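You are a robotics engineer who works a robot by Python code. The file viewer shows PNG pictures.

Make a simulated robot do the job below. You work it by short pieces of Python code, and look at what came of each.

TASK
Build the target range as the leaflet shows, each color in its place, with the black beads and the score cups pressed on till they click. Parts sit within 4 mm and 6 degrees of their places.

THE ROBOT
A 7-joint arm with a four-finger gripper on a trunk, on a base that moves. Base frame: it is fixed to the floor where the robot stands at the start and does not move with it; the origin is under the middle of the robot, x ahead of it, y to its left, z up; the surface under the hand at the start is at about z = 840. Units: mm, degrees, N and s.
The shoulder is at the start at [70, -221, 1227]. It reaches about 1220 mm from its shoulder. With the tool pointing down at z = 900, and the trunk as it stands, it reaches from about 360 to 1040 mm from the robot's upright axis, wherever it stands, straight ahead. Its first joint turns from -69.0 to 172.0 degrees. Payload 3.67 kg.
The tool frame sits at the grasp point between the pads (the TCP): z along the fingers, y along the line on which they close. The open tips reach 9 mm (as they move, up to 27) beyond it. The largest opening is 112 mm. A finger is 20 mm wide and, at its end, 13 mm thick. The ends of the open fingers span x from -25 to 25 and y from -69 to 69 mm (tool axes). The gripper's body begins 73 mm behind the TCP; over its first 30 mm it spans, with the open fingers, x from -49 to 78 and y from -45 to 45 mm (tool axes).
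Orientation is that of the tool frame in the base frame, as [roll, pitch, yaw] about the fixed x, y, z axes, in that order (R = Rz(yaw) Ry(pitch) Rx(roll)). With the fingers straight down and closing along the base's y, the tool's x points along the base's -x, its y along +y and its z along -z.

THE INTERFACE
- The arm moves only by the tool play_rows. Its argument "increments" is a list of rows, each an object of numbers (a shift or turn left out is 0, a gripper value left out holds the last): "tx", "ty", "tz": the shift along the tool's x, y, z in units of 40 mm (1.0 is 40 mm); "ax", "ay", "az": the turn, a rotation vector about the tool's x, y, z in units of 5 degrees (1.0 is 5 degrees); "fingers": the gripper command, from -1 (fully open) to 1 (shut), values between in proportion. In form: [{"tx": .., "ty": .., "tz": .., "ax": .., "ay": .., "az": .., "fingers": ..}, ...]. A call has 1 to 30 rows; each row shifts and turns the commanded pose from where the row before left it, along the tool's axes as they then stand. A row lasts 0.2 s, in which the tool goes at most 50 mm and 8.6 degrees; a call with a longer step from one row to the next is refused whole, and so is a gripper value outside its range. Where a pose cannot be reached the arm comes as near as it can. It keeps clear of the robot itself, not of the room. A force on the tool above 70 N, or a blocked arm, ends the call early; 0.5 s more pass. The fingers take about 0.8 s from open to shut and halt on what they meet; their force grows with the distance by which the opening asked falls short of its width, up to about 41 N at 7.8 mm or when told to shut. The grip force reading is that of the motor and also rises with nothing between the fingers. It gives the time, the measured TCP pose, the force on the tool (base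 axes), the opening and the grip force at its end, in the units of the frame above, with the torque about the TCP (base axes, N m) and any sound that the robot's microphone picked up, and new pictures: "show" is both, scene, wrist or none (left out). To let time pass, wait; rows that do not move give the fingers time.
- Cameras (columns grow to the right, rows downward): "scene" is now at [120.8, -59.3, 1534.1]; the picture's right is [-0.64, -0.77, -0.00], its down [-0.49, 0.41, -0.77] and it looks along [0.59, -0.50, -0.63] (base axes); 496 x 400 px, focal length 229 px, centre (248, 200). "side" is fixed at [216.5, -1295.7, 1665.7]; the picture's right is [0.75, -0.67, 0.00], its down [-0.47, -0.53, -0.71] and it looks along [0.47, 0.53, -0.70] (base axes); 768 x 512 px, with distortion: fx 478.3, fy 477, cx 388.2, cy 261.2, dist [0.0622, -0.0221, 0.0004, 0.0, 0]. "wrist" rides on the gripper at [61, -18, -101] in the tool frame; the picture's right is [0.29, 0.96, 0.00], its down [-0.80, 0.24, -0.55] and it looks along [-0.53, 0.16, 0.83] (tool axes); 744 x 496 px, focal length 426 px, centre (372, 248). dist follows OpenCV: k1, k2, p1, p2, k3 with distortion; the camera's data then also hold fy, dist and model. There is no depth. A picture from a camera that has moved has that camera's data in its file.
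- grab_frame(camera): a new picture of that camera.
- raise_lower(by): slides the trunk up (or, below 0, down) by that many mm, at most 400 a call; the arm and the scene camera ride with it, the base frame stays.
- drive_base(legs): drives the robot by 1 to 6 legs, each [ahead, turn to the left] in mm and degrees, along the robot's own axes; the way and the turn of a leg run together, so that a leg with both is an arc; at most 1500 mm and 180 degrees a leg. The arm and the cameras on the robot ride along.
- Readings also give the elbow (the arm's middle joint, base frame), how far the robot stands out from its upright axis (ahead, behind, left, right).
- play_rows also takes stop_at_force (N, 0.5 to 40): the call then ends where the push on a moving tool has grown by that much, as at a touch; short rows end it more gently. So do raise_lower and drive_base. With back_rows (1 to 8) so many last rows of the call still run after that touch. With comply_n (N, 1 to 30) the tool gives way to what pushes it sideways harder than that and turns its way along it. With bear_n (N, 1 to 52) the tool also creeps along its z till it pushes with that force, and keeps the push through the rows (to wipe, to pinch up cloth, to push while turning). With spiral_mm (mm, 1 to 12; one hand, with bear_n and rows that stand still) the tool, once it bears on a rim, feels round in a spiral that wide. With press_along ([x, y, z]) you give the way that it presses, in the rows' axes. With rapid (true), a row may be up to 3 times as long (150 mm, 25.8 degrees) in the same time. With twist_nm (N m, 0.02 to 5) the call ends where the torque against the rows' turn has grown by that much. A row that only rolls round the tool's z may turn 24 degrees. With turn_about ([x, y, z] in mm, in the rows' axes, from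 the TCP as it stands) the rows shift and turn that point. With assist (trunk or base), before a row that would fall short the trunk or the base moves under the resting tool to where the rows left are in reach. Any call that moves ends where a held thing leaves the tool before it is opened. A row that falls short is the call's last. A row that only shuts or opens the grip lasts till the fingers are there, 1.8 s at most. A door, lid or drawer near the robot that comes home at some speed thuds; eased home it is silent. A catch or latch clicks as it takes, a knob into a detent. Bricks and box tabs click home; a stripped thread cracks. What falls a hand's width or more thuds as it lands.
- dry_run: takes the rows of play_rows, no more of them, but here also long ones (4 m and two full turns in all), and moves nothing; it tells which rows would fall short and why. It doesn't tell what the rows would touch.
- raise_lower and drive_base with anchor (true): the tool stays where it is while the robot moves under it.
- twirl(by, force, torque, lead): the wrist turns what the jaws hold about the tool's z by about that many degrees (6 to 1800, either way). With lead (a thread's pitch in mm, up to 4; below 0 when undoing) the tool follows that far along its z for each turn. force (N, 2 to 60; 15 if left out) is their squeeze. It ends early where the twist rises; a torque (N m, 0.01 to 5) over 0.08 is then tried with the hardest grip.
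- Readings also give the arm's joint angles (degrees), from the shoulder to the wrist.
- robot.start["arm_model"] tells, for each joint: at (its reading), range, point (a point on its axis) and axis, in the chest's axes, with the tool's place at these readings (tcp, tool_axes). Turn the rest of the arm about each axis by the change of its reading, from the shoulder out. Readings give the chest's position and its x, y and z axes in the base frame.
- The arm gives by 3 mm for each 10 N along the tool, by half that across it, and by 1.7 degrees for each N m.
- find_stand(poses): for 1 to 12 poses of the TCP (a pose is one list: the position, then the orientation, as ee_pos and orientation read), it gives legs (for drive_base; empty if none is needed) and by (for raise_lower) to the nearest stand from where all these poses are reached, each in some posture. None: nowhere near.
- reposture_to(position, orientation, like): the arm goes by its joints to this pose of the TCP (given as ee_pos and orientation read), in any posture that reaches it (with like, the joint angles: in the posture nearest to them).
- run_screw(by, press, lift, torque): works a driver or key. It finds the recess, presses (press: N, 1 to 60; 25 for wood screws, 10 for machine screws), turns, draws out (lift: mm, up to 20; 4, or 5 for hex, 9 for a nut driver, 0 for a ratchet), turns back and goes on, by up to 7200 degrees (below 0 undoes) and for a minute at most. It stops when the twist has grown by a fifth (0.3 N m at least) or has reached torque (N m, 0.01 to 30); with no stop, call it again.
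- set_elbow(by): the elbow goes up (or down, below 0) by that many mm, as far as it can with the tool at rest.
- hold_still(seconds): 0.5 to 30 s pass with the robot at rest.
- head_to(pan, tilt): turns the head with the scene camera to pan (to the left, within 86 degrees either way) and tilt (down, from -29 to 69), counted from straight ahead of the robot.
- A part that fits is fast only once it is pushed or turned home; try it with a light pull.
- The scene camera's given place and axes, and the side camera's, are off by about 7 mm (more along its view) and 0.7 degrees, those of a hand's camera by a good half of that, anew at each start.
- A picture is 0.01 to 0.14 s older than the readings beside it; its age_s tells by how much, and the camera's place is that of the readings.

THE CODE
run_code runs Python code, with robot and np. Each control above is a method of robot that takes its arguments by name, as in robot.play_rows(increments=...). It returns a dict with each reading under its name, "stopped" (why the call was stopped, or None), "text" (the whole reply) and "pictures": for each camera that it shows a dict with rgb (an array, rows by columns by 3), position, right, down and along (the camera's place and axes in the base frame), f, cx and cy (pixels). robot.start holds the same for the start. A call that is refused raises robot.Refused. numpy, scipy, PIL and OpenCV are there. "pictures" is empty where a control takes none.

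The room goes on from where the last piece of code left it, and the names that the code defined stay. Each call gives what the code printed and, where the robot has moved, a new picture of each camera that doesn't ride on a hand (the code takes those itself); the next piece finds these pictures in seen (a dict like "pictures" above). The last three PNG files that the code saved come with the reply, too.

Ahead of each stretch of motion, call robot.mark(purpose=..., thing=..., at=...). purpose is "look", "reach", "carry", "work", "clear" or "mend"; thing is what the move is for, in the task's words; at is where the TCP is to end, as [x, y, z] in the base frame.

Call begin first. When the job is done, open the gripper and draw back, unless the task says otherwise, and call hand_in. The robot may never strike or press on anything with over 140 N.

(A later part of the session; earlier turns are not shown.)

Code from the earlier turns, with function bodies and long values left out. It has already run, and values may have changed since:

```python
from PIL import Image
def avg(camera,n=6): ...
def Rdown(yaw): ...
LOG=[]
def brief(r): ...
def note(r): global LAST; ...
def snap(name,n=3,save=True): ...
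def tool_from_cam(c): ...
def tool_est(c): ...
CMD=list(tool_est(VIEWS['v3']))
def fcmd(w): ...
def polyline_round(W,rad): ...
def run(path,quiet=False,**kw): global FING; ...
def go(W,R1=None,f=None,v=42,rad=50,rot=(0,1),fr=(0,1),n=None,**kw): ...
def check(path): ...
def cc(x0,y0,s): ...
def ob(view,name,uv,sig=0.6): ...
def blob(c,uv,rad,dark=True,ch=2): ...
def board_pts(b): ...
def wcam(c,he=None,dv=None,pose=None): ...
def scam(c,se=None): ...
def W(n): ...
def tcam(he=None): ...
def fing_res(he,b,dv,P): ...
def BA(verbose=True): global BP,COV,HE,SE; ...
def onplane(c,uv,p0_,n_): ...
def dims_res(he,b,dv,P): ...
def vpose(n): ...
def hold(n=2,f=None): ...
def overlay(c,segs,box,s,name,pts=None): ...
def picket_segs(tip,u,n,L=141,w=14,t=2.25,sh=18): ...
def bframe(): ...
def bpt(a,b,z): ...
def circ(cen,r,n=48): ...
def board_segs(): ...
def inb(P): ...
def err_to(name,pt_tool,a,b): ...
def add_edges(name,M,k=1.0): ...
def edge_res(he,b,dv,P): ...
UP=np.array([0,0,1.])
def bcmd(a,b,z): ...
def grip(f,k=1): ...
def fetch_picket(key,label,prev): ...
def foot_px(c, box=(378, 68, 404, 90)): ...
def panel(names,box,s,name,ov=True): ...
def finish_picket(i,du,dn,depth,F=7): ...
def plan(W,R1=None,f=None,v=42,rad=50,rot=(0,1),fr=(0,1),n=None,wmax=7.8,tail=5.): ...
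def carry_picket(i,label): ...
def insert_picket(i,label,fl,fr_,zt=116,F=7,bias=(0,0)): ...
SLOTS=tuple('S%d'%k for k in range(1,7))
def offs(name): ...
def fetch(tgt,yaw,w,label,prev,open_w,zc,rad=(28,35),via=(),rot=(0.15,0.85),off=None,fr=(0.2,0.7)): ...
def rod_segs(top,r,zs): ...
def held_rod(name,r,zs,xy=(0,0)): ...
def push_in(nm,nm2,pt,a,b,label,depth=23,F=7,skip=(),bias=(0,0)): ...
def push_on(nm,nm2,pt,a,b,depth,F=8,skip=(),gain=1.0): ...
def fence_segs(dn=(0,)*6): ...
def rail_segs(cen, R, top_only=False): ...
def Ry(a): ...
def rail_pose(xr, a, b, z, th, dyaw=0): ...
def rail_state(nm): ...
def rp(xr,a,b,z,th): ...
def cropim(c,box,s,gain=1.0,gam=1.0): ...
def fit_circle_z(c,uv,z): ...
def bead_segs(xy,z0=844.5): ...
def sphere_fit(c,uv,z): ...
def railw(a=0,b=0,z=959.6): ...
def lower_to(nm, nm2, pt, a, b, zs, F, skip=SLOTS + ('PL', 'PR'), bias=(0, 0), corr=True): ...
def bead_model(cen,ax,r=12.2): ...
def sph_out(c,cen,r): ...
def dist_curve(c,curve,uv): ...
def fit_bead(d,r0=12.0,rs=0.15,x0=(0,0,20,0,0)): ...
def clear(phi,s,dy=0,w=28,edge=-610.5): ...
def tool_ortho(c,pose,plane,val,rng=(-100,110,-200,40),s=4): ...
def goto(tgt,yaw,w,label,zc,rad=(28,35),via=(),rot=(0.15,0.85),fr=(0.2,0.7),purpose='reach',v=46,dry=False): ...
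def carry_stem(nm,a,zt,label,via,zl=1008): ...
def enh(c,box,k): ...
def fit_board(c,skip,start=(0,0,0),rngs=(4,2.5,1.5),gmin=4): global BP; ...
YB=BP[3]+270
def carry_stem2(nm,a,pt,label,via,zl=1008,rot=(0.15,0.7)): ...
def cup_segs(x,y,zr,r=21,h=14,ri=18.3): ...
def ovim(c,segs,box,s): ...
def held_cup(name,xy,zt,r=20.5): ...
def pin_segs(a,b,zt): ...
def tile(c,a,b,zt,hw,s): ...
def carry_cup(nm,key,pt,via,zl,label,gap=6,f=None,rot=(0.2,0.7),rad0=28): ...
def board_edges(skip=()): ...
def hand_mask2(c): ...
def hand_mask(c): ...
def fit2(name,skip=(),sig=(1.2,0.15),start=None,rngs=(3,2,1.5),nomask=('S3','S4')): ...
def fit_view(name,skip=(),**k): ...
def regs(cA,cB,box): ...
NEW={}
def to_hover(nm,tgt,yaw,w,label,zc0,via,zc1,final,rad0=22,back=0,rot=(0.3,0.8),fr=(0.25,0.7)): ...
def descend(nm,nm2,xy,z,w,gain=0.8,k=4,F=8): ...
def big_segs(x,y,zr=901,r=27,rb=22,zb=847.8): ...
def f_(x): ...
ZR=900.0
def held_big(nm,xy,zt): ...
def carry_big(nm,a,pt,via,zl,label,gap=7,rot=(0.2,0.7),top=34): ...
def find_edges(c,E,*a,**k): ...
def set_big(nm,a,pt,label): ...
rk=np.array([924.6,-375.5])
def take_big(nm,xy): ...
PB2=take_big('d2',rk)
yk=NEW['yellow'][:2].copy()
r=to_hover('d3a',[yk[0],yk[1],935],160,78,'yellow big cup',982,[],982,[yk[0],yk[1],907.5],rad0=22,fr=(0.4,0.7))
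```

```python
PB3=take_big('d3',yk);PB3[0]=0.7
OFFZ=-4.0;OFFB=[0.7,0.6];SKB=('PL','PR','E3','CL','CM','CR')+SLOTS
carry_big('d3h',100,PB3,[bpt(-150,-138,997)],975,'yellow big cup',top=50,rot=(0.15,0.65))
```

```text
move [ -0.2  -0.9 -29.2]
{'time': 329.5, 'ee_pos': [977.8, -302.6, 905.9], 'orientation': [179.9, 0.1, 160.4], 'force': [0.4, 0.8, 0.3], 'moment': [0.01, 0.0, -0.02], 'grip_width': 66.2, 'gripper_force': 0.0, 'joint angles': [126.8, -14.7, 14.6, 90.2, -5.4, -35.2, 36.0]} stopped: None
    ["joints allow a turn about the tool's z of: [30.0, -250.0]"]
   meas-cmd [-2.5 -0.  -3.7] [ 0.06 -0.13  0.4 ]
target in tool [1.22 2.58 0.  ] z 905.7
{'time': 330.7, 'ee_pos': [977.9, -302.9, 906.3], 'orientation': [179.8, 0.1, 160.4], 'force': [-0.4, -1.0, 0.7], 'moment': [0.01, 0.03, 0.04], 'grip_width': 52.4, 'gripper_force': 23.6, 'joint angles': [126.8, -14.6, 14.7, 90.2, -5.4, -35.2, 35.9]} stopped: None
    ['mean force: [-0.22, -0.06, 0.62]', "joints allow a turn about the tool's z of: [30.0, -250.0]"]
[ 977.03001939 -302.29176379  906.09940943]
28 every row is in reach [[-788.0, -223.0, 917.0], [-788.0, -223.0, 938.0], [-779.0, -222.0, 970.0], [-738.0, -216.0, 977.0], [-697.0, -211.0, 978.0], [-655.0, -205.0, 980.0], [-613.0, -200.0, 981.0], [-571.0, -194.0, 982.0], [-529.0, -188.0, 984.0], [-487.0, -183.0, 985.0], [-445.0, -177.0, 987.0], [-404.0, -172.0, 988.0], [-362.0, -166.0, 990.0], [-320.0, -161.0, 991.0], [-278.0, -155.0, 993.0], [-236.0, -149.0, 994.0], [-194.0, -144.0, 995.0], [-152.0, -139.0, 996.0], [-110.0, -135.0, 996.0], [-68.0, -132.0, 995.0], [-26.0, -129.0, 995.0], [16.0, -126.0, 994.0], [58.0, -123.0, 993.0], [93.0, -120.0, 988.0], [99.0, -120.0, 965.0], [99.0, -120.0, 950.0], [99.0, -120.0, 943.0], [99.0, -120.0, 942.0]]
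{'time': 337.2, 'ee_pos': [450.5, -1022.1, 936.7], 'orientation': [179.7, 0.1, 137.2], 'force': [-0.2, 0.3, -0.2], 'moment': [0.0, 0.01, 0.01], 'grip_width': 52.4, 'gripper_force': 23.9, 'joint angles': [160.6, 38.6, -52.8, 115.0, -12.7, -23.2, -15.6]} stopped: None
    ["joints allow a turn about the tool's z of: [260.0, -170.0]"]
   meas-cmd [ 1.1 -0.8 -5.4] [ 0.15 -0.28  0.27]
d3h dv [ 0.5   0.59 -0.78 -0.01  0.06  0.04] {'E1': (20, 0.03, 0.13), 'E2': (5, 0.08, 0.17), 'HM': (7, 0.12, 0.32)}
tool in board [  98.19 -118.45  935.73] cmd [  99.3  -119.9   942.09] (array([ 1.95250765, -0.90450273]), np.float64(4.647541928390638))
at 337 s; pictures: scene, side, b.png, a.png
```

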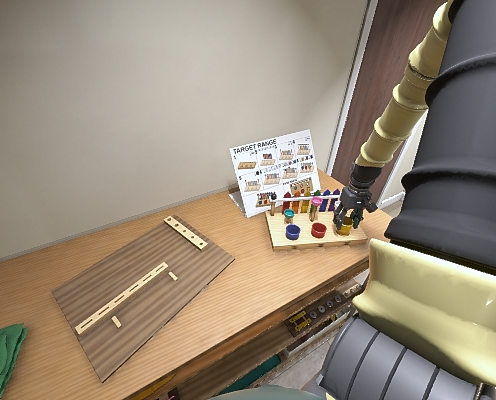

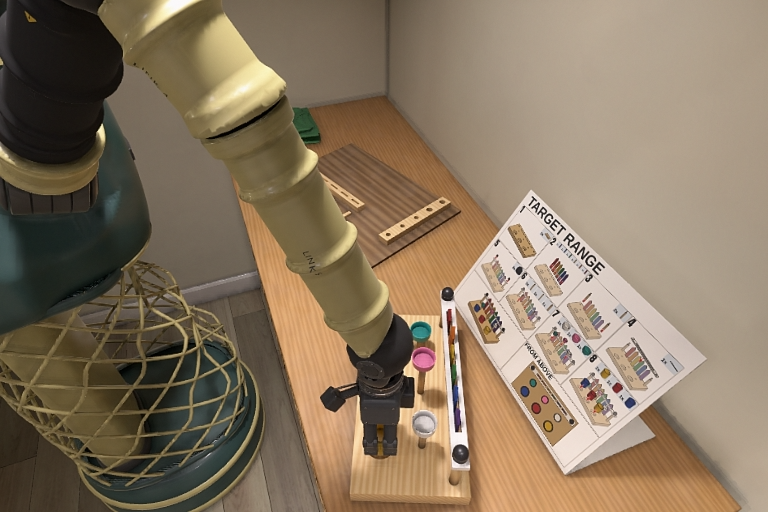

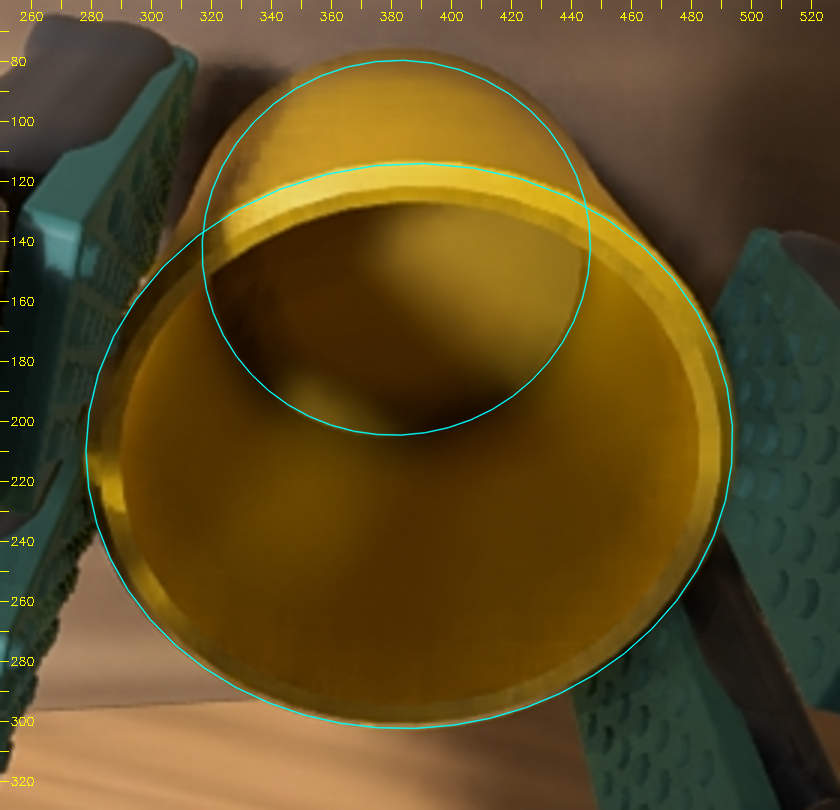

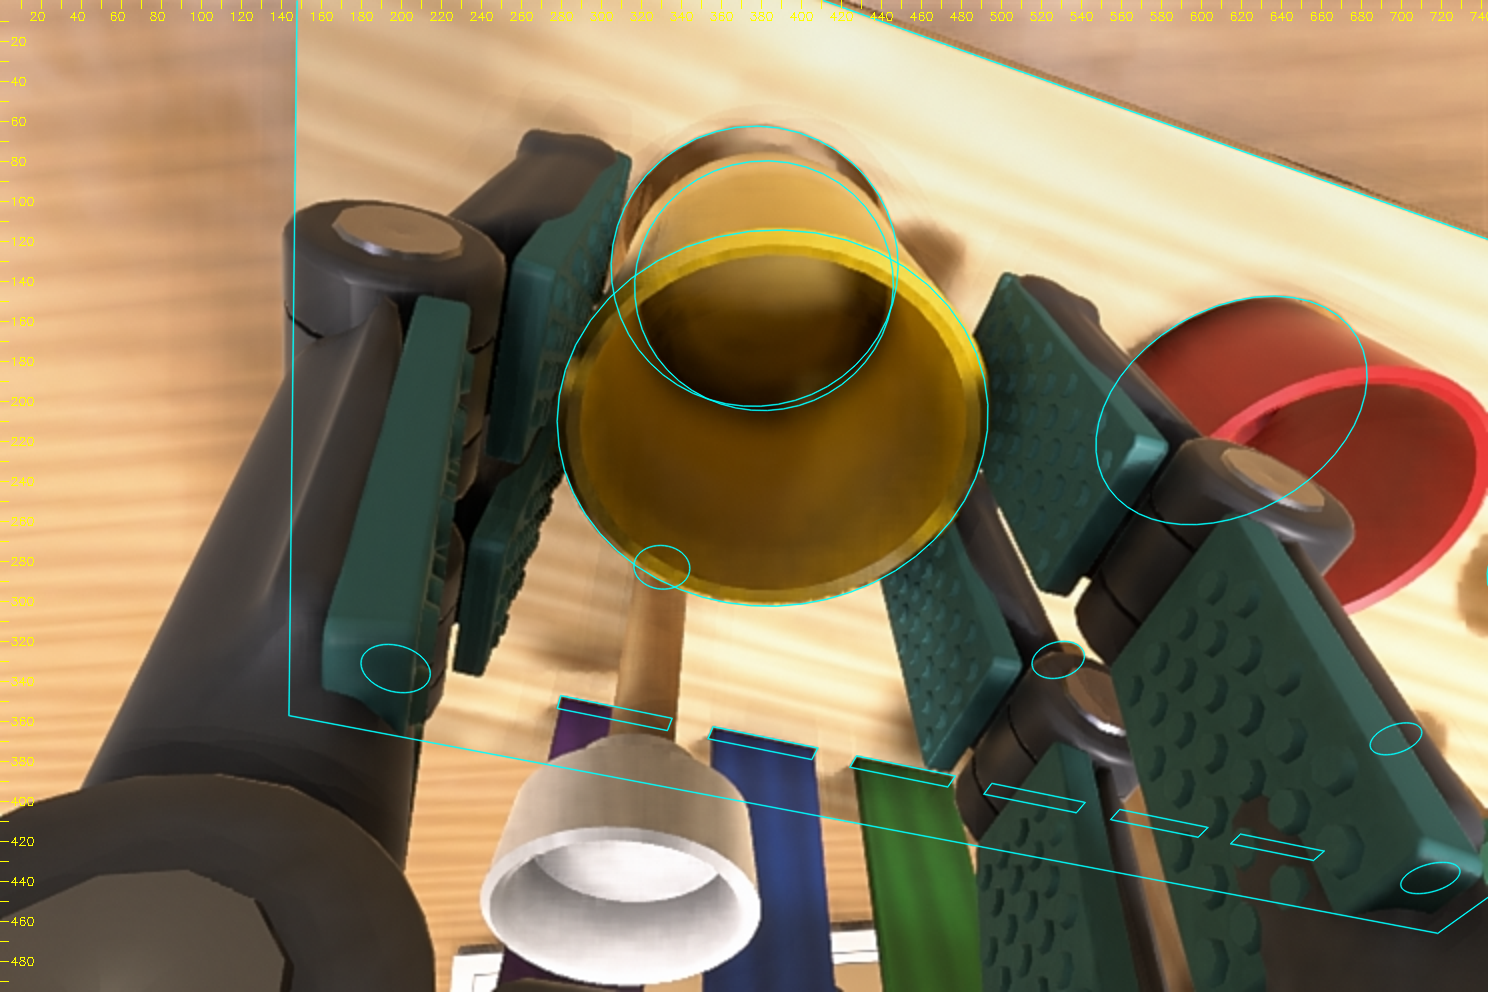

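```python
SKB=('PL','PR','E3','CL','CM','CR','S1','S2','S3')
r=set_big('d3h',100,PB3,'yellow big cup')
```

```text
err [ 1.95 -0.9 ] z 877.4
{'time': 338.1, 'ee_pos': [449.4, -1024.1, 933.8], 'orientation': [179.7, 0.1, 137.2], 'force': [-0.1, -0.2, -0.3], 'moment': [-0.02, 0.03, 0.02], 'grip_width': 52.4, 'gripper_force': 23.7, 'joint angles': [160.5, 38.8, -53.0, 114.9, -12.8, -23.1, -15.7]} stopped: None
    ["joints allow a turn about the tool's z of: [260.0, -170.0]"]
   meas-cmd [ 1.6 -2.1 -5.1] [ 0.15 -0.28  0.27]
d3h2 dv [-0.07  0.14 -0.21  0.03  0.09  0.06] {'E1': (20, 0.01, 0.14), 'E2': (5, 0.14, 0.14), 'HL': (3, 0.13, 0.24), 'HM': (8, 0.05, 0.33), 'S4': (13, 0.06, 0.12), 'S5': (14, -0.03, 0.06), 'S6': (7, 0.03, 0.06)}
point in board [ 100.24 -119.36  875.18] tool-cmd [-0.4   1.95 -5.46]
[-0.24317556 -0.6358106 ] 2.395843077288646
err [-0.24 -0.64] z 875.2
{'time': 340.2, 'ee_pos': [448.3, -1021.9, 911.4], 'orientation': [179.6, 0.2, 137.2], 'force': [1.7, 0.3, -0.6], 'moment': [0.01, -0.06, 0.02], 'grip_width': 52.4, 'gripper_force': 23.9, 'joint angles': [158.8, 40.6, -52.2, 114.6, -12.9, -21.1, -15.7]} stopped: stopped in row 8: the force on the tool changed by as much as was asked; the commanded pose now lies on the row's line, as far along as the tool got
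    ["joints allow a turn about the tool's z of: [260.0, -180.0]", "stopped in row 8: the force on the tool changed by as much as was asked; the commanded pose now lies on the row's line, as far along as the tool got"]
   meas-cmd [ 0.7 -0.5 -2.1] [ 0.16 -0.42  0.27]
d3h3 dv [ 0.01 -0.03  0.7  -0.    0.2   0.03] {'E1': (19, 0.02, 0.08), 'E2': (12, 0.07, 0.12), 'HR': (10, -0.19, 0.1), 'S4': (13, 0.05, 0.07), 'S5': (14, 0.01, 0.07), 'S6': (7, 0.05, 0.07)}
point in board [ 100.35 -120.59  853.4 ] tool-cmd [-0.11  1.22 -5.46]
at 340 s; pictures: scene, side, d3h2.png, d3h3.png, a.png
```

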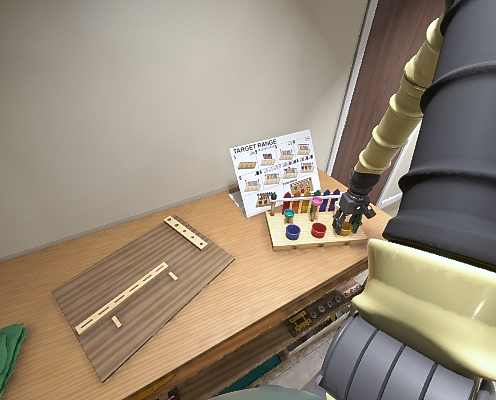

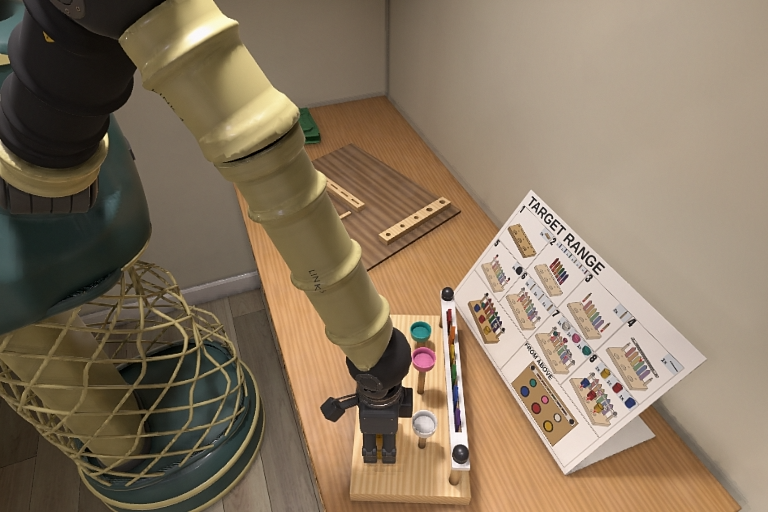

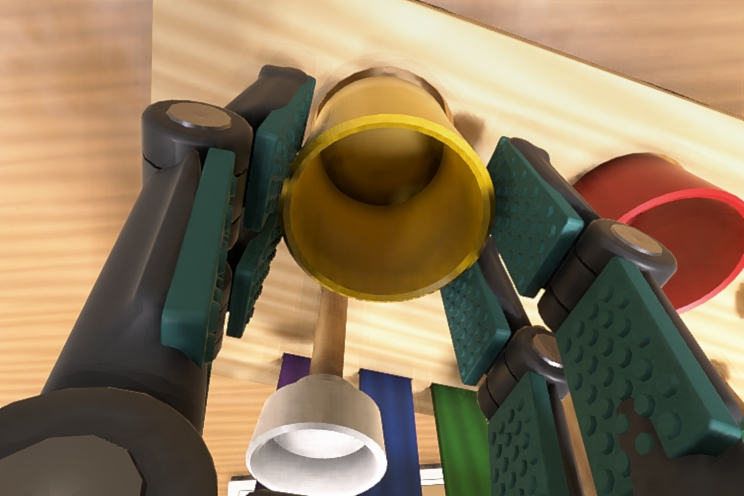

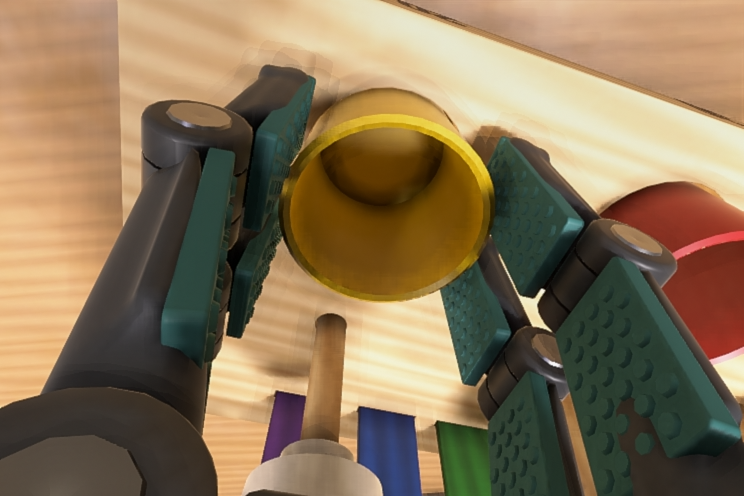

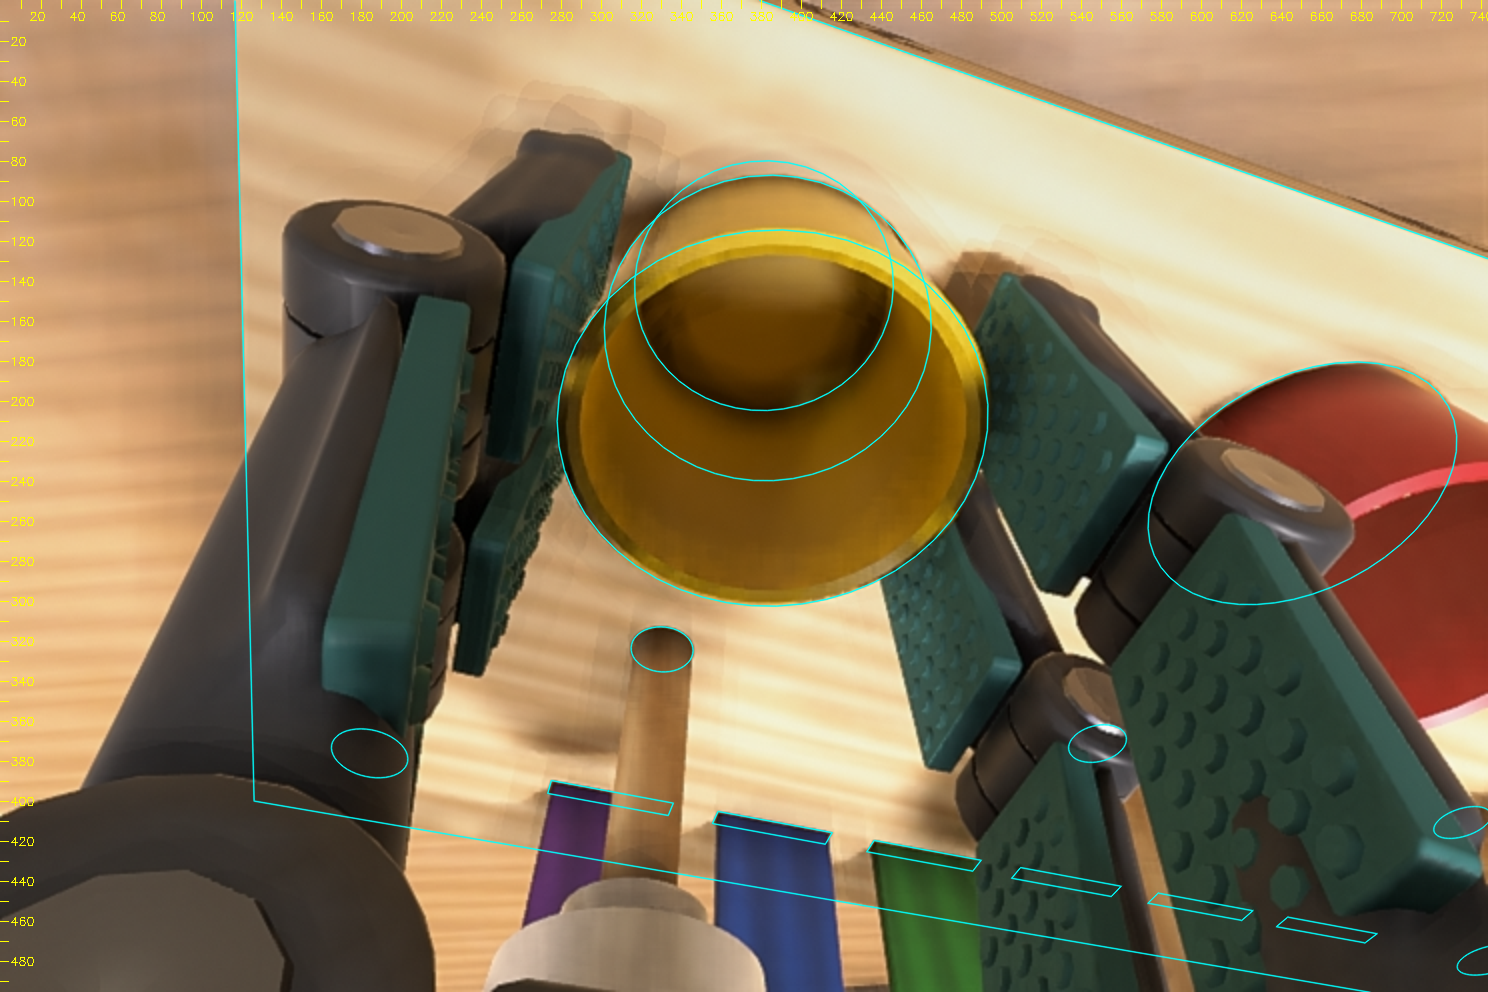

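```python
end=bpt(-10,-185,1085)
robot.mark(purpose='clear',thing='yellow big cup',at=end.round(1).tolist())
r=grip(fcmd(72));brief(r)
assert np.linalg.norm(r['force'])<3
p=CMD[0].copy()
pa=plan([p*[1,1,0]+UP*995,end+[0,0,4]],Rdown(YB),-1.0,rad=[35],fr=(0.4,0.95),v=44)
ck=check(pa);print(len(pa),ck,inb(np.array([q[0] for q in pa])).round(0).tolist());assert 'every row' in ck
r=run(pa)
c=snap('fin',6,save=False);fit2('fin',skip=('E3','CL','CM','CR'))
Image.fromarray(c['rgb']).resize((1488,992),Image.BICUBIC).save('a.png')
segs=[circ(bpt(a_,-50,z_),20.5) for a_,z_ in ((-100,927.5),(0,982.3),(100,952))]+[circ(bpt(a_,-120,905),27.5) for a_ in (-100,0,100)]+[circ(bpt(a_,0,972.5),12.5) for a_ in (-155,155)]
overlay(W('fin'),segs,(0,0,744,496),2,'b.png')
sdf=avg('side',10);overlay(scam(sdf),segs+board_segs()[-1:],(340,275,485,505),5,'c.png')
print([l for x in LOG for l in (x['text'] if isinstance(x,dict) else str(x)).split('\n') if 'heard' in l])
```

```text
{'time': 340.9, 'ee_pos': [448.4, -1021.8, 911.5], 'orientation': [179.6, 0.2, 137.2], 'force': [0.8, -0.5, 0.3], 'moment': [-0.01, 0.02, 0.0], 'grip_width': 72.2, 'gripper_force': 0.0, 'joint angles': [158.8, 40.7, -52.2, 114.6, -12.9, -21.1, -15.7]} stopped: None
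    ['mean force: [0.61, 0.17, 0.1]', "joints allow a turn about the tool's z of: [260.0, -180.0]"]
10 every row is in reach [[101.0, -121.0, 924.0], [101.0, -121.0, 945.0], [98.0, -123.0, 980.0], [78.0, -134.0, 1014.0], [49.0, -151.0, 1039.0], [23.0, -166.0, 1061.0], [6.0, -176.0, 1075.0], [-4.0, -182.0, 1084.0], [-9.0, -184.0, 1088.0], [-10.0, -185.0, 1089.0]]
{'time': 343.4, 'ee_pos': [475.6, -895.4, 1084.7], 'orientation': [179.8, 0.0, 137.2], 'force': [-0.4, -0.7, -0.1], 'moment': [-0.02, 0.02, -0.03], 'grip_width': 111.9, 'gripper_force': 0.1, 'joint angles': [164.0, 13.6, -52.9, 128.9, 9.3, -31.0, -27.5]} stopped: None
    ["joints allow a turn about the tool's z of: [250.0, -160.0]"]
   meas-cmd [-0.9  1.6 -4.3] [ 0.15 -0.14  0.27]
fin dv [ 0.57 -1.24  0.16 -0.02  0.1   0.08] {'E0': (30, 0.01, 0.1), 'E1': (59, -0.01, 0.17), 'E2': (4, 0.16, 0.09), 'HL': (10, -0.22, 0.41), 'HM': (10, 0.06, 0.06), 'HR': (10, -0.02, 0.07), 'PL': (7, 0.06, 0.06), 'S1': (6, 0.1, 0.06), 'S2': (14, -0.01, 0.07), 'S3': (12, 0.01, 0.07), 'S4': (14, 0.03, 0.08), 'S5': (14, -0.01, 0.08), 'S6': (8, 0.06, 0.19)}
['heard: snap', 'heard: pop', 'heard: snap', 'heard: snap', 'heard: snap', 'heard: snap', 'heard: snap']
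at 343 s; pictures: scene, side, a.png, b.png, c.png
```

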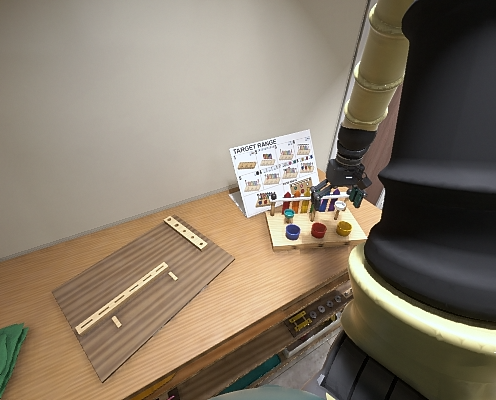

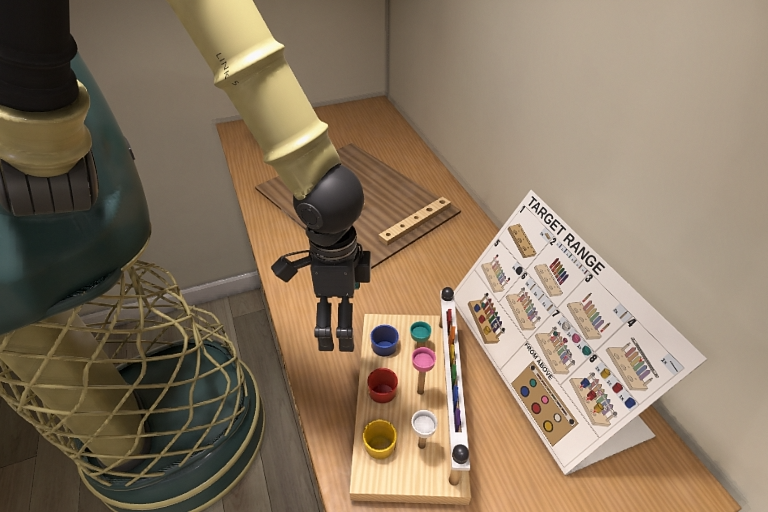

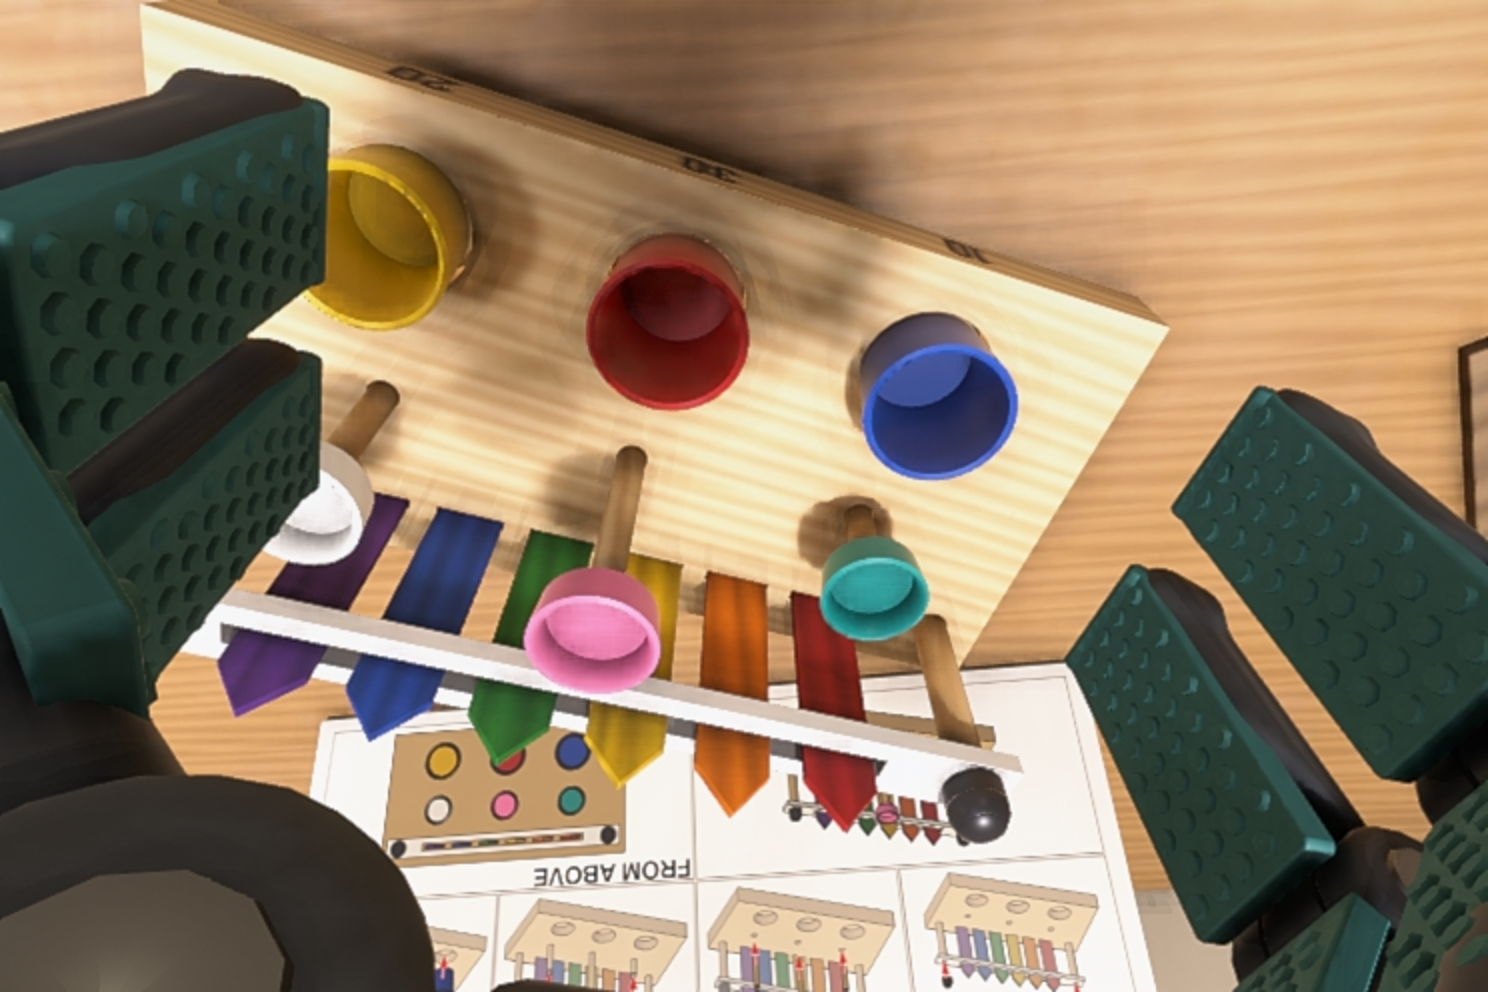

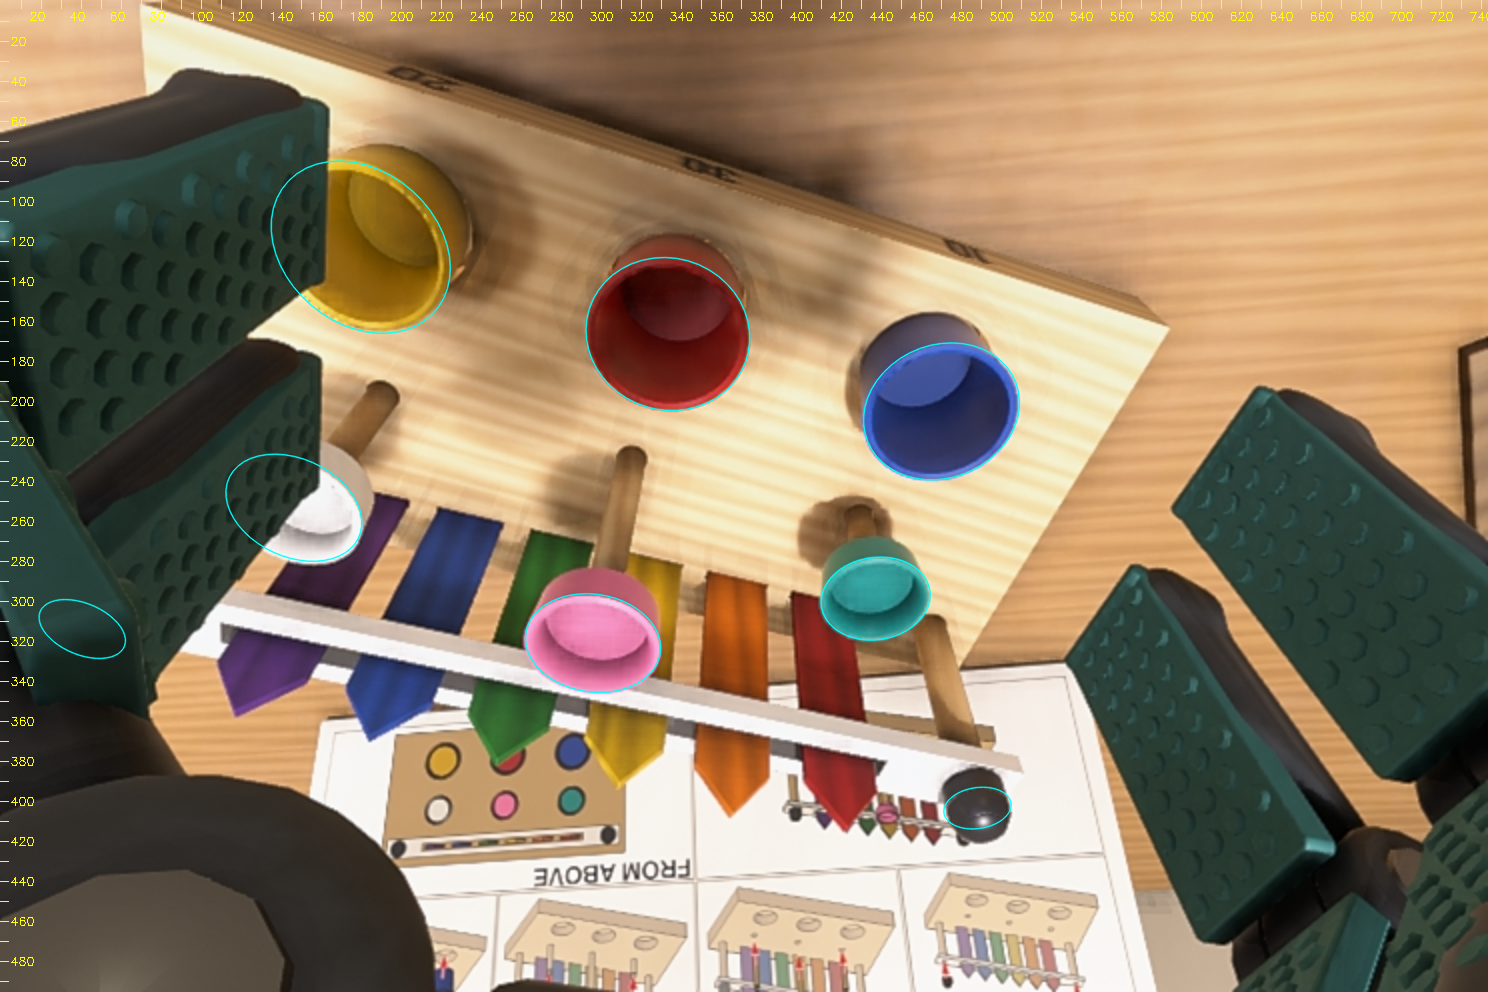

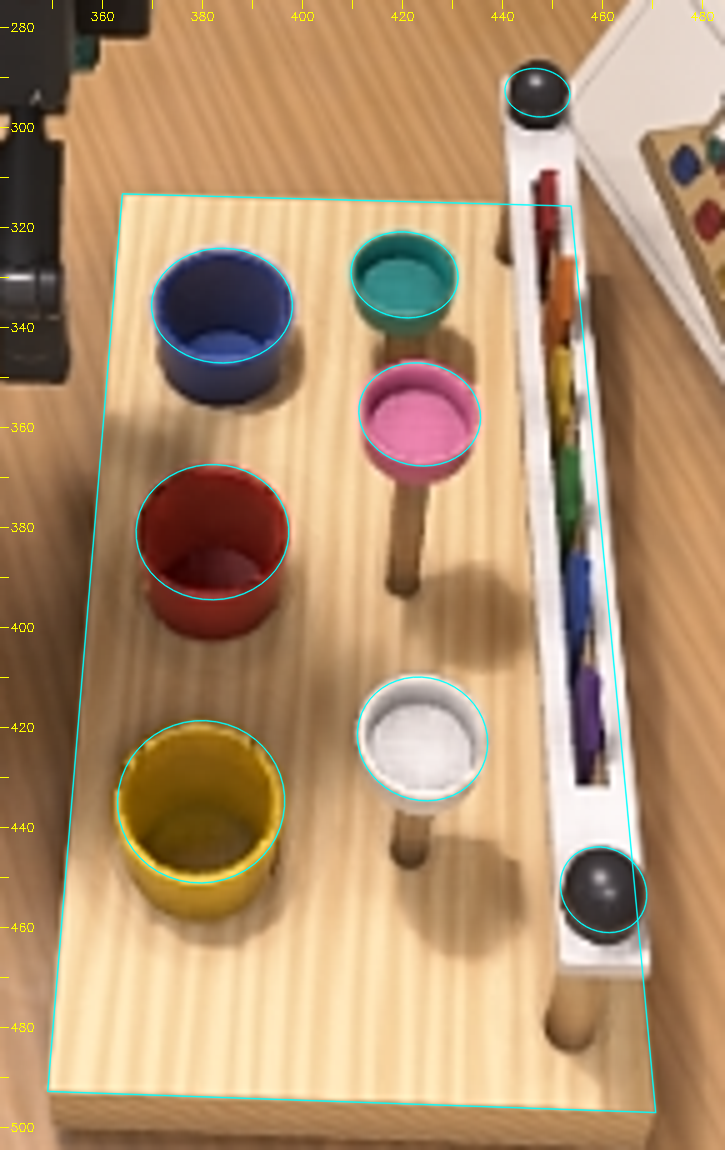

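Request:
hand_in()

```text
Handed in.
```

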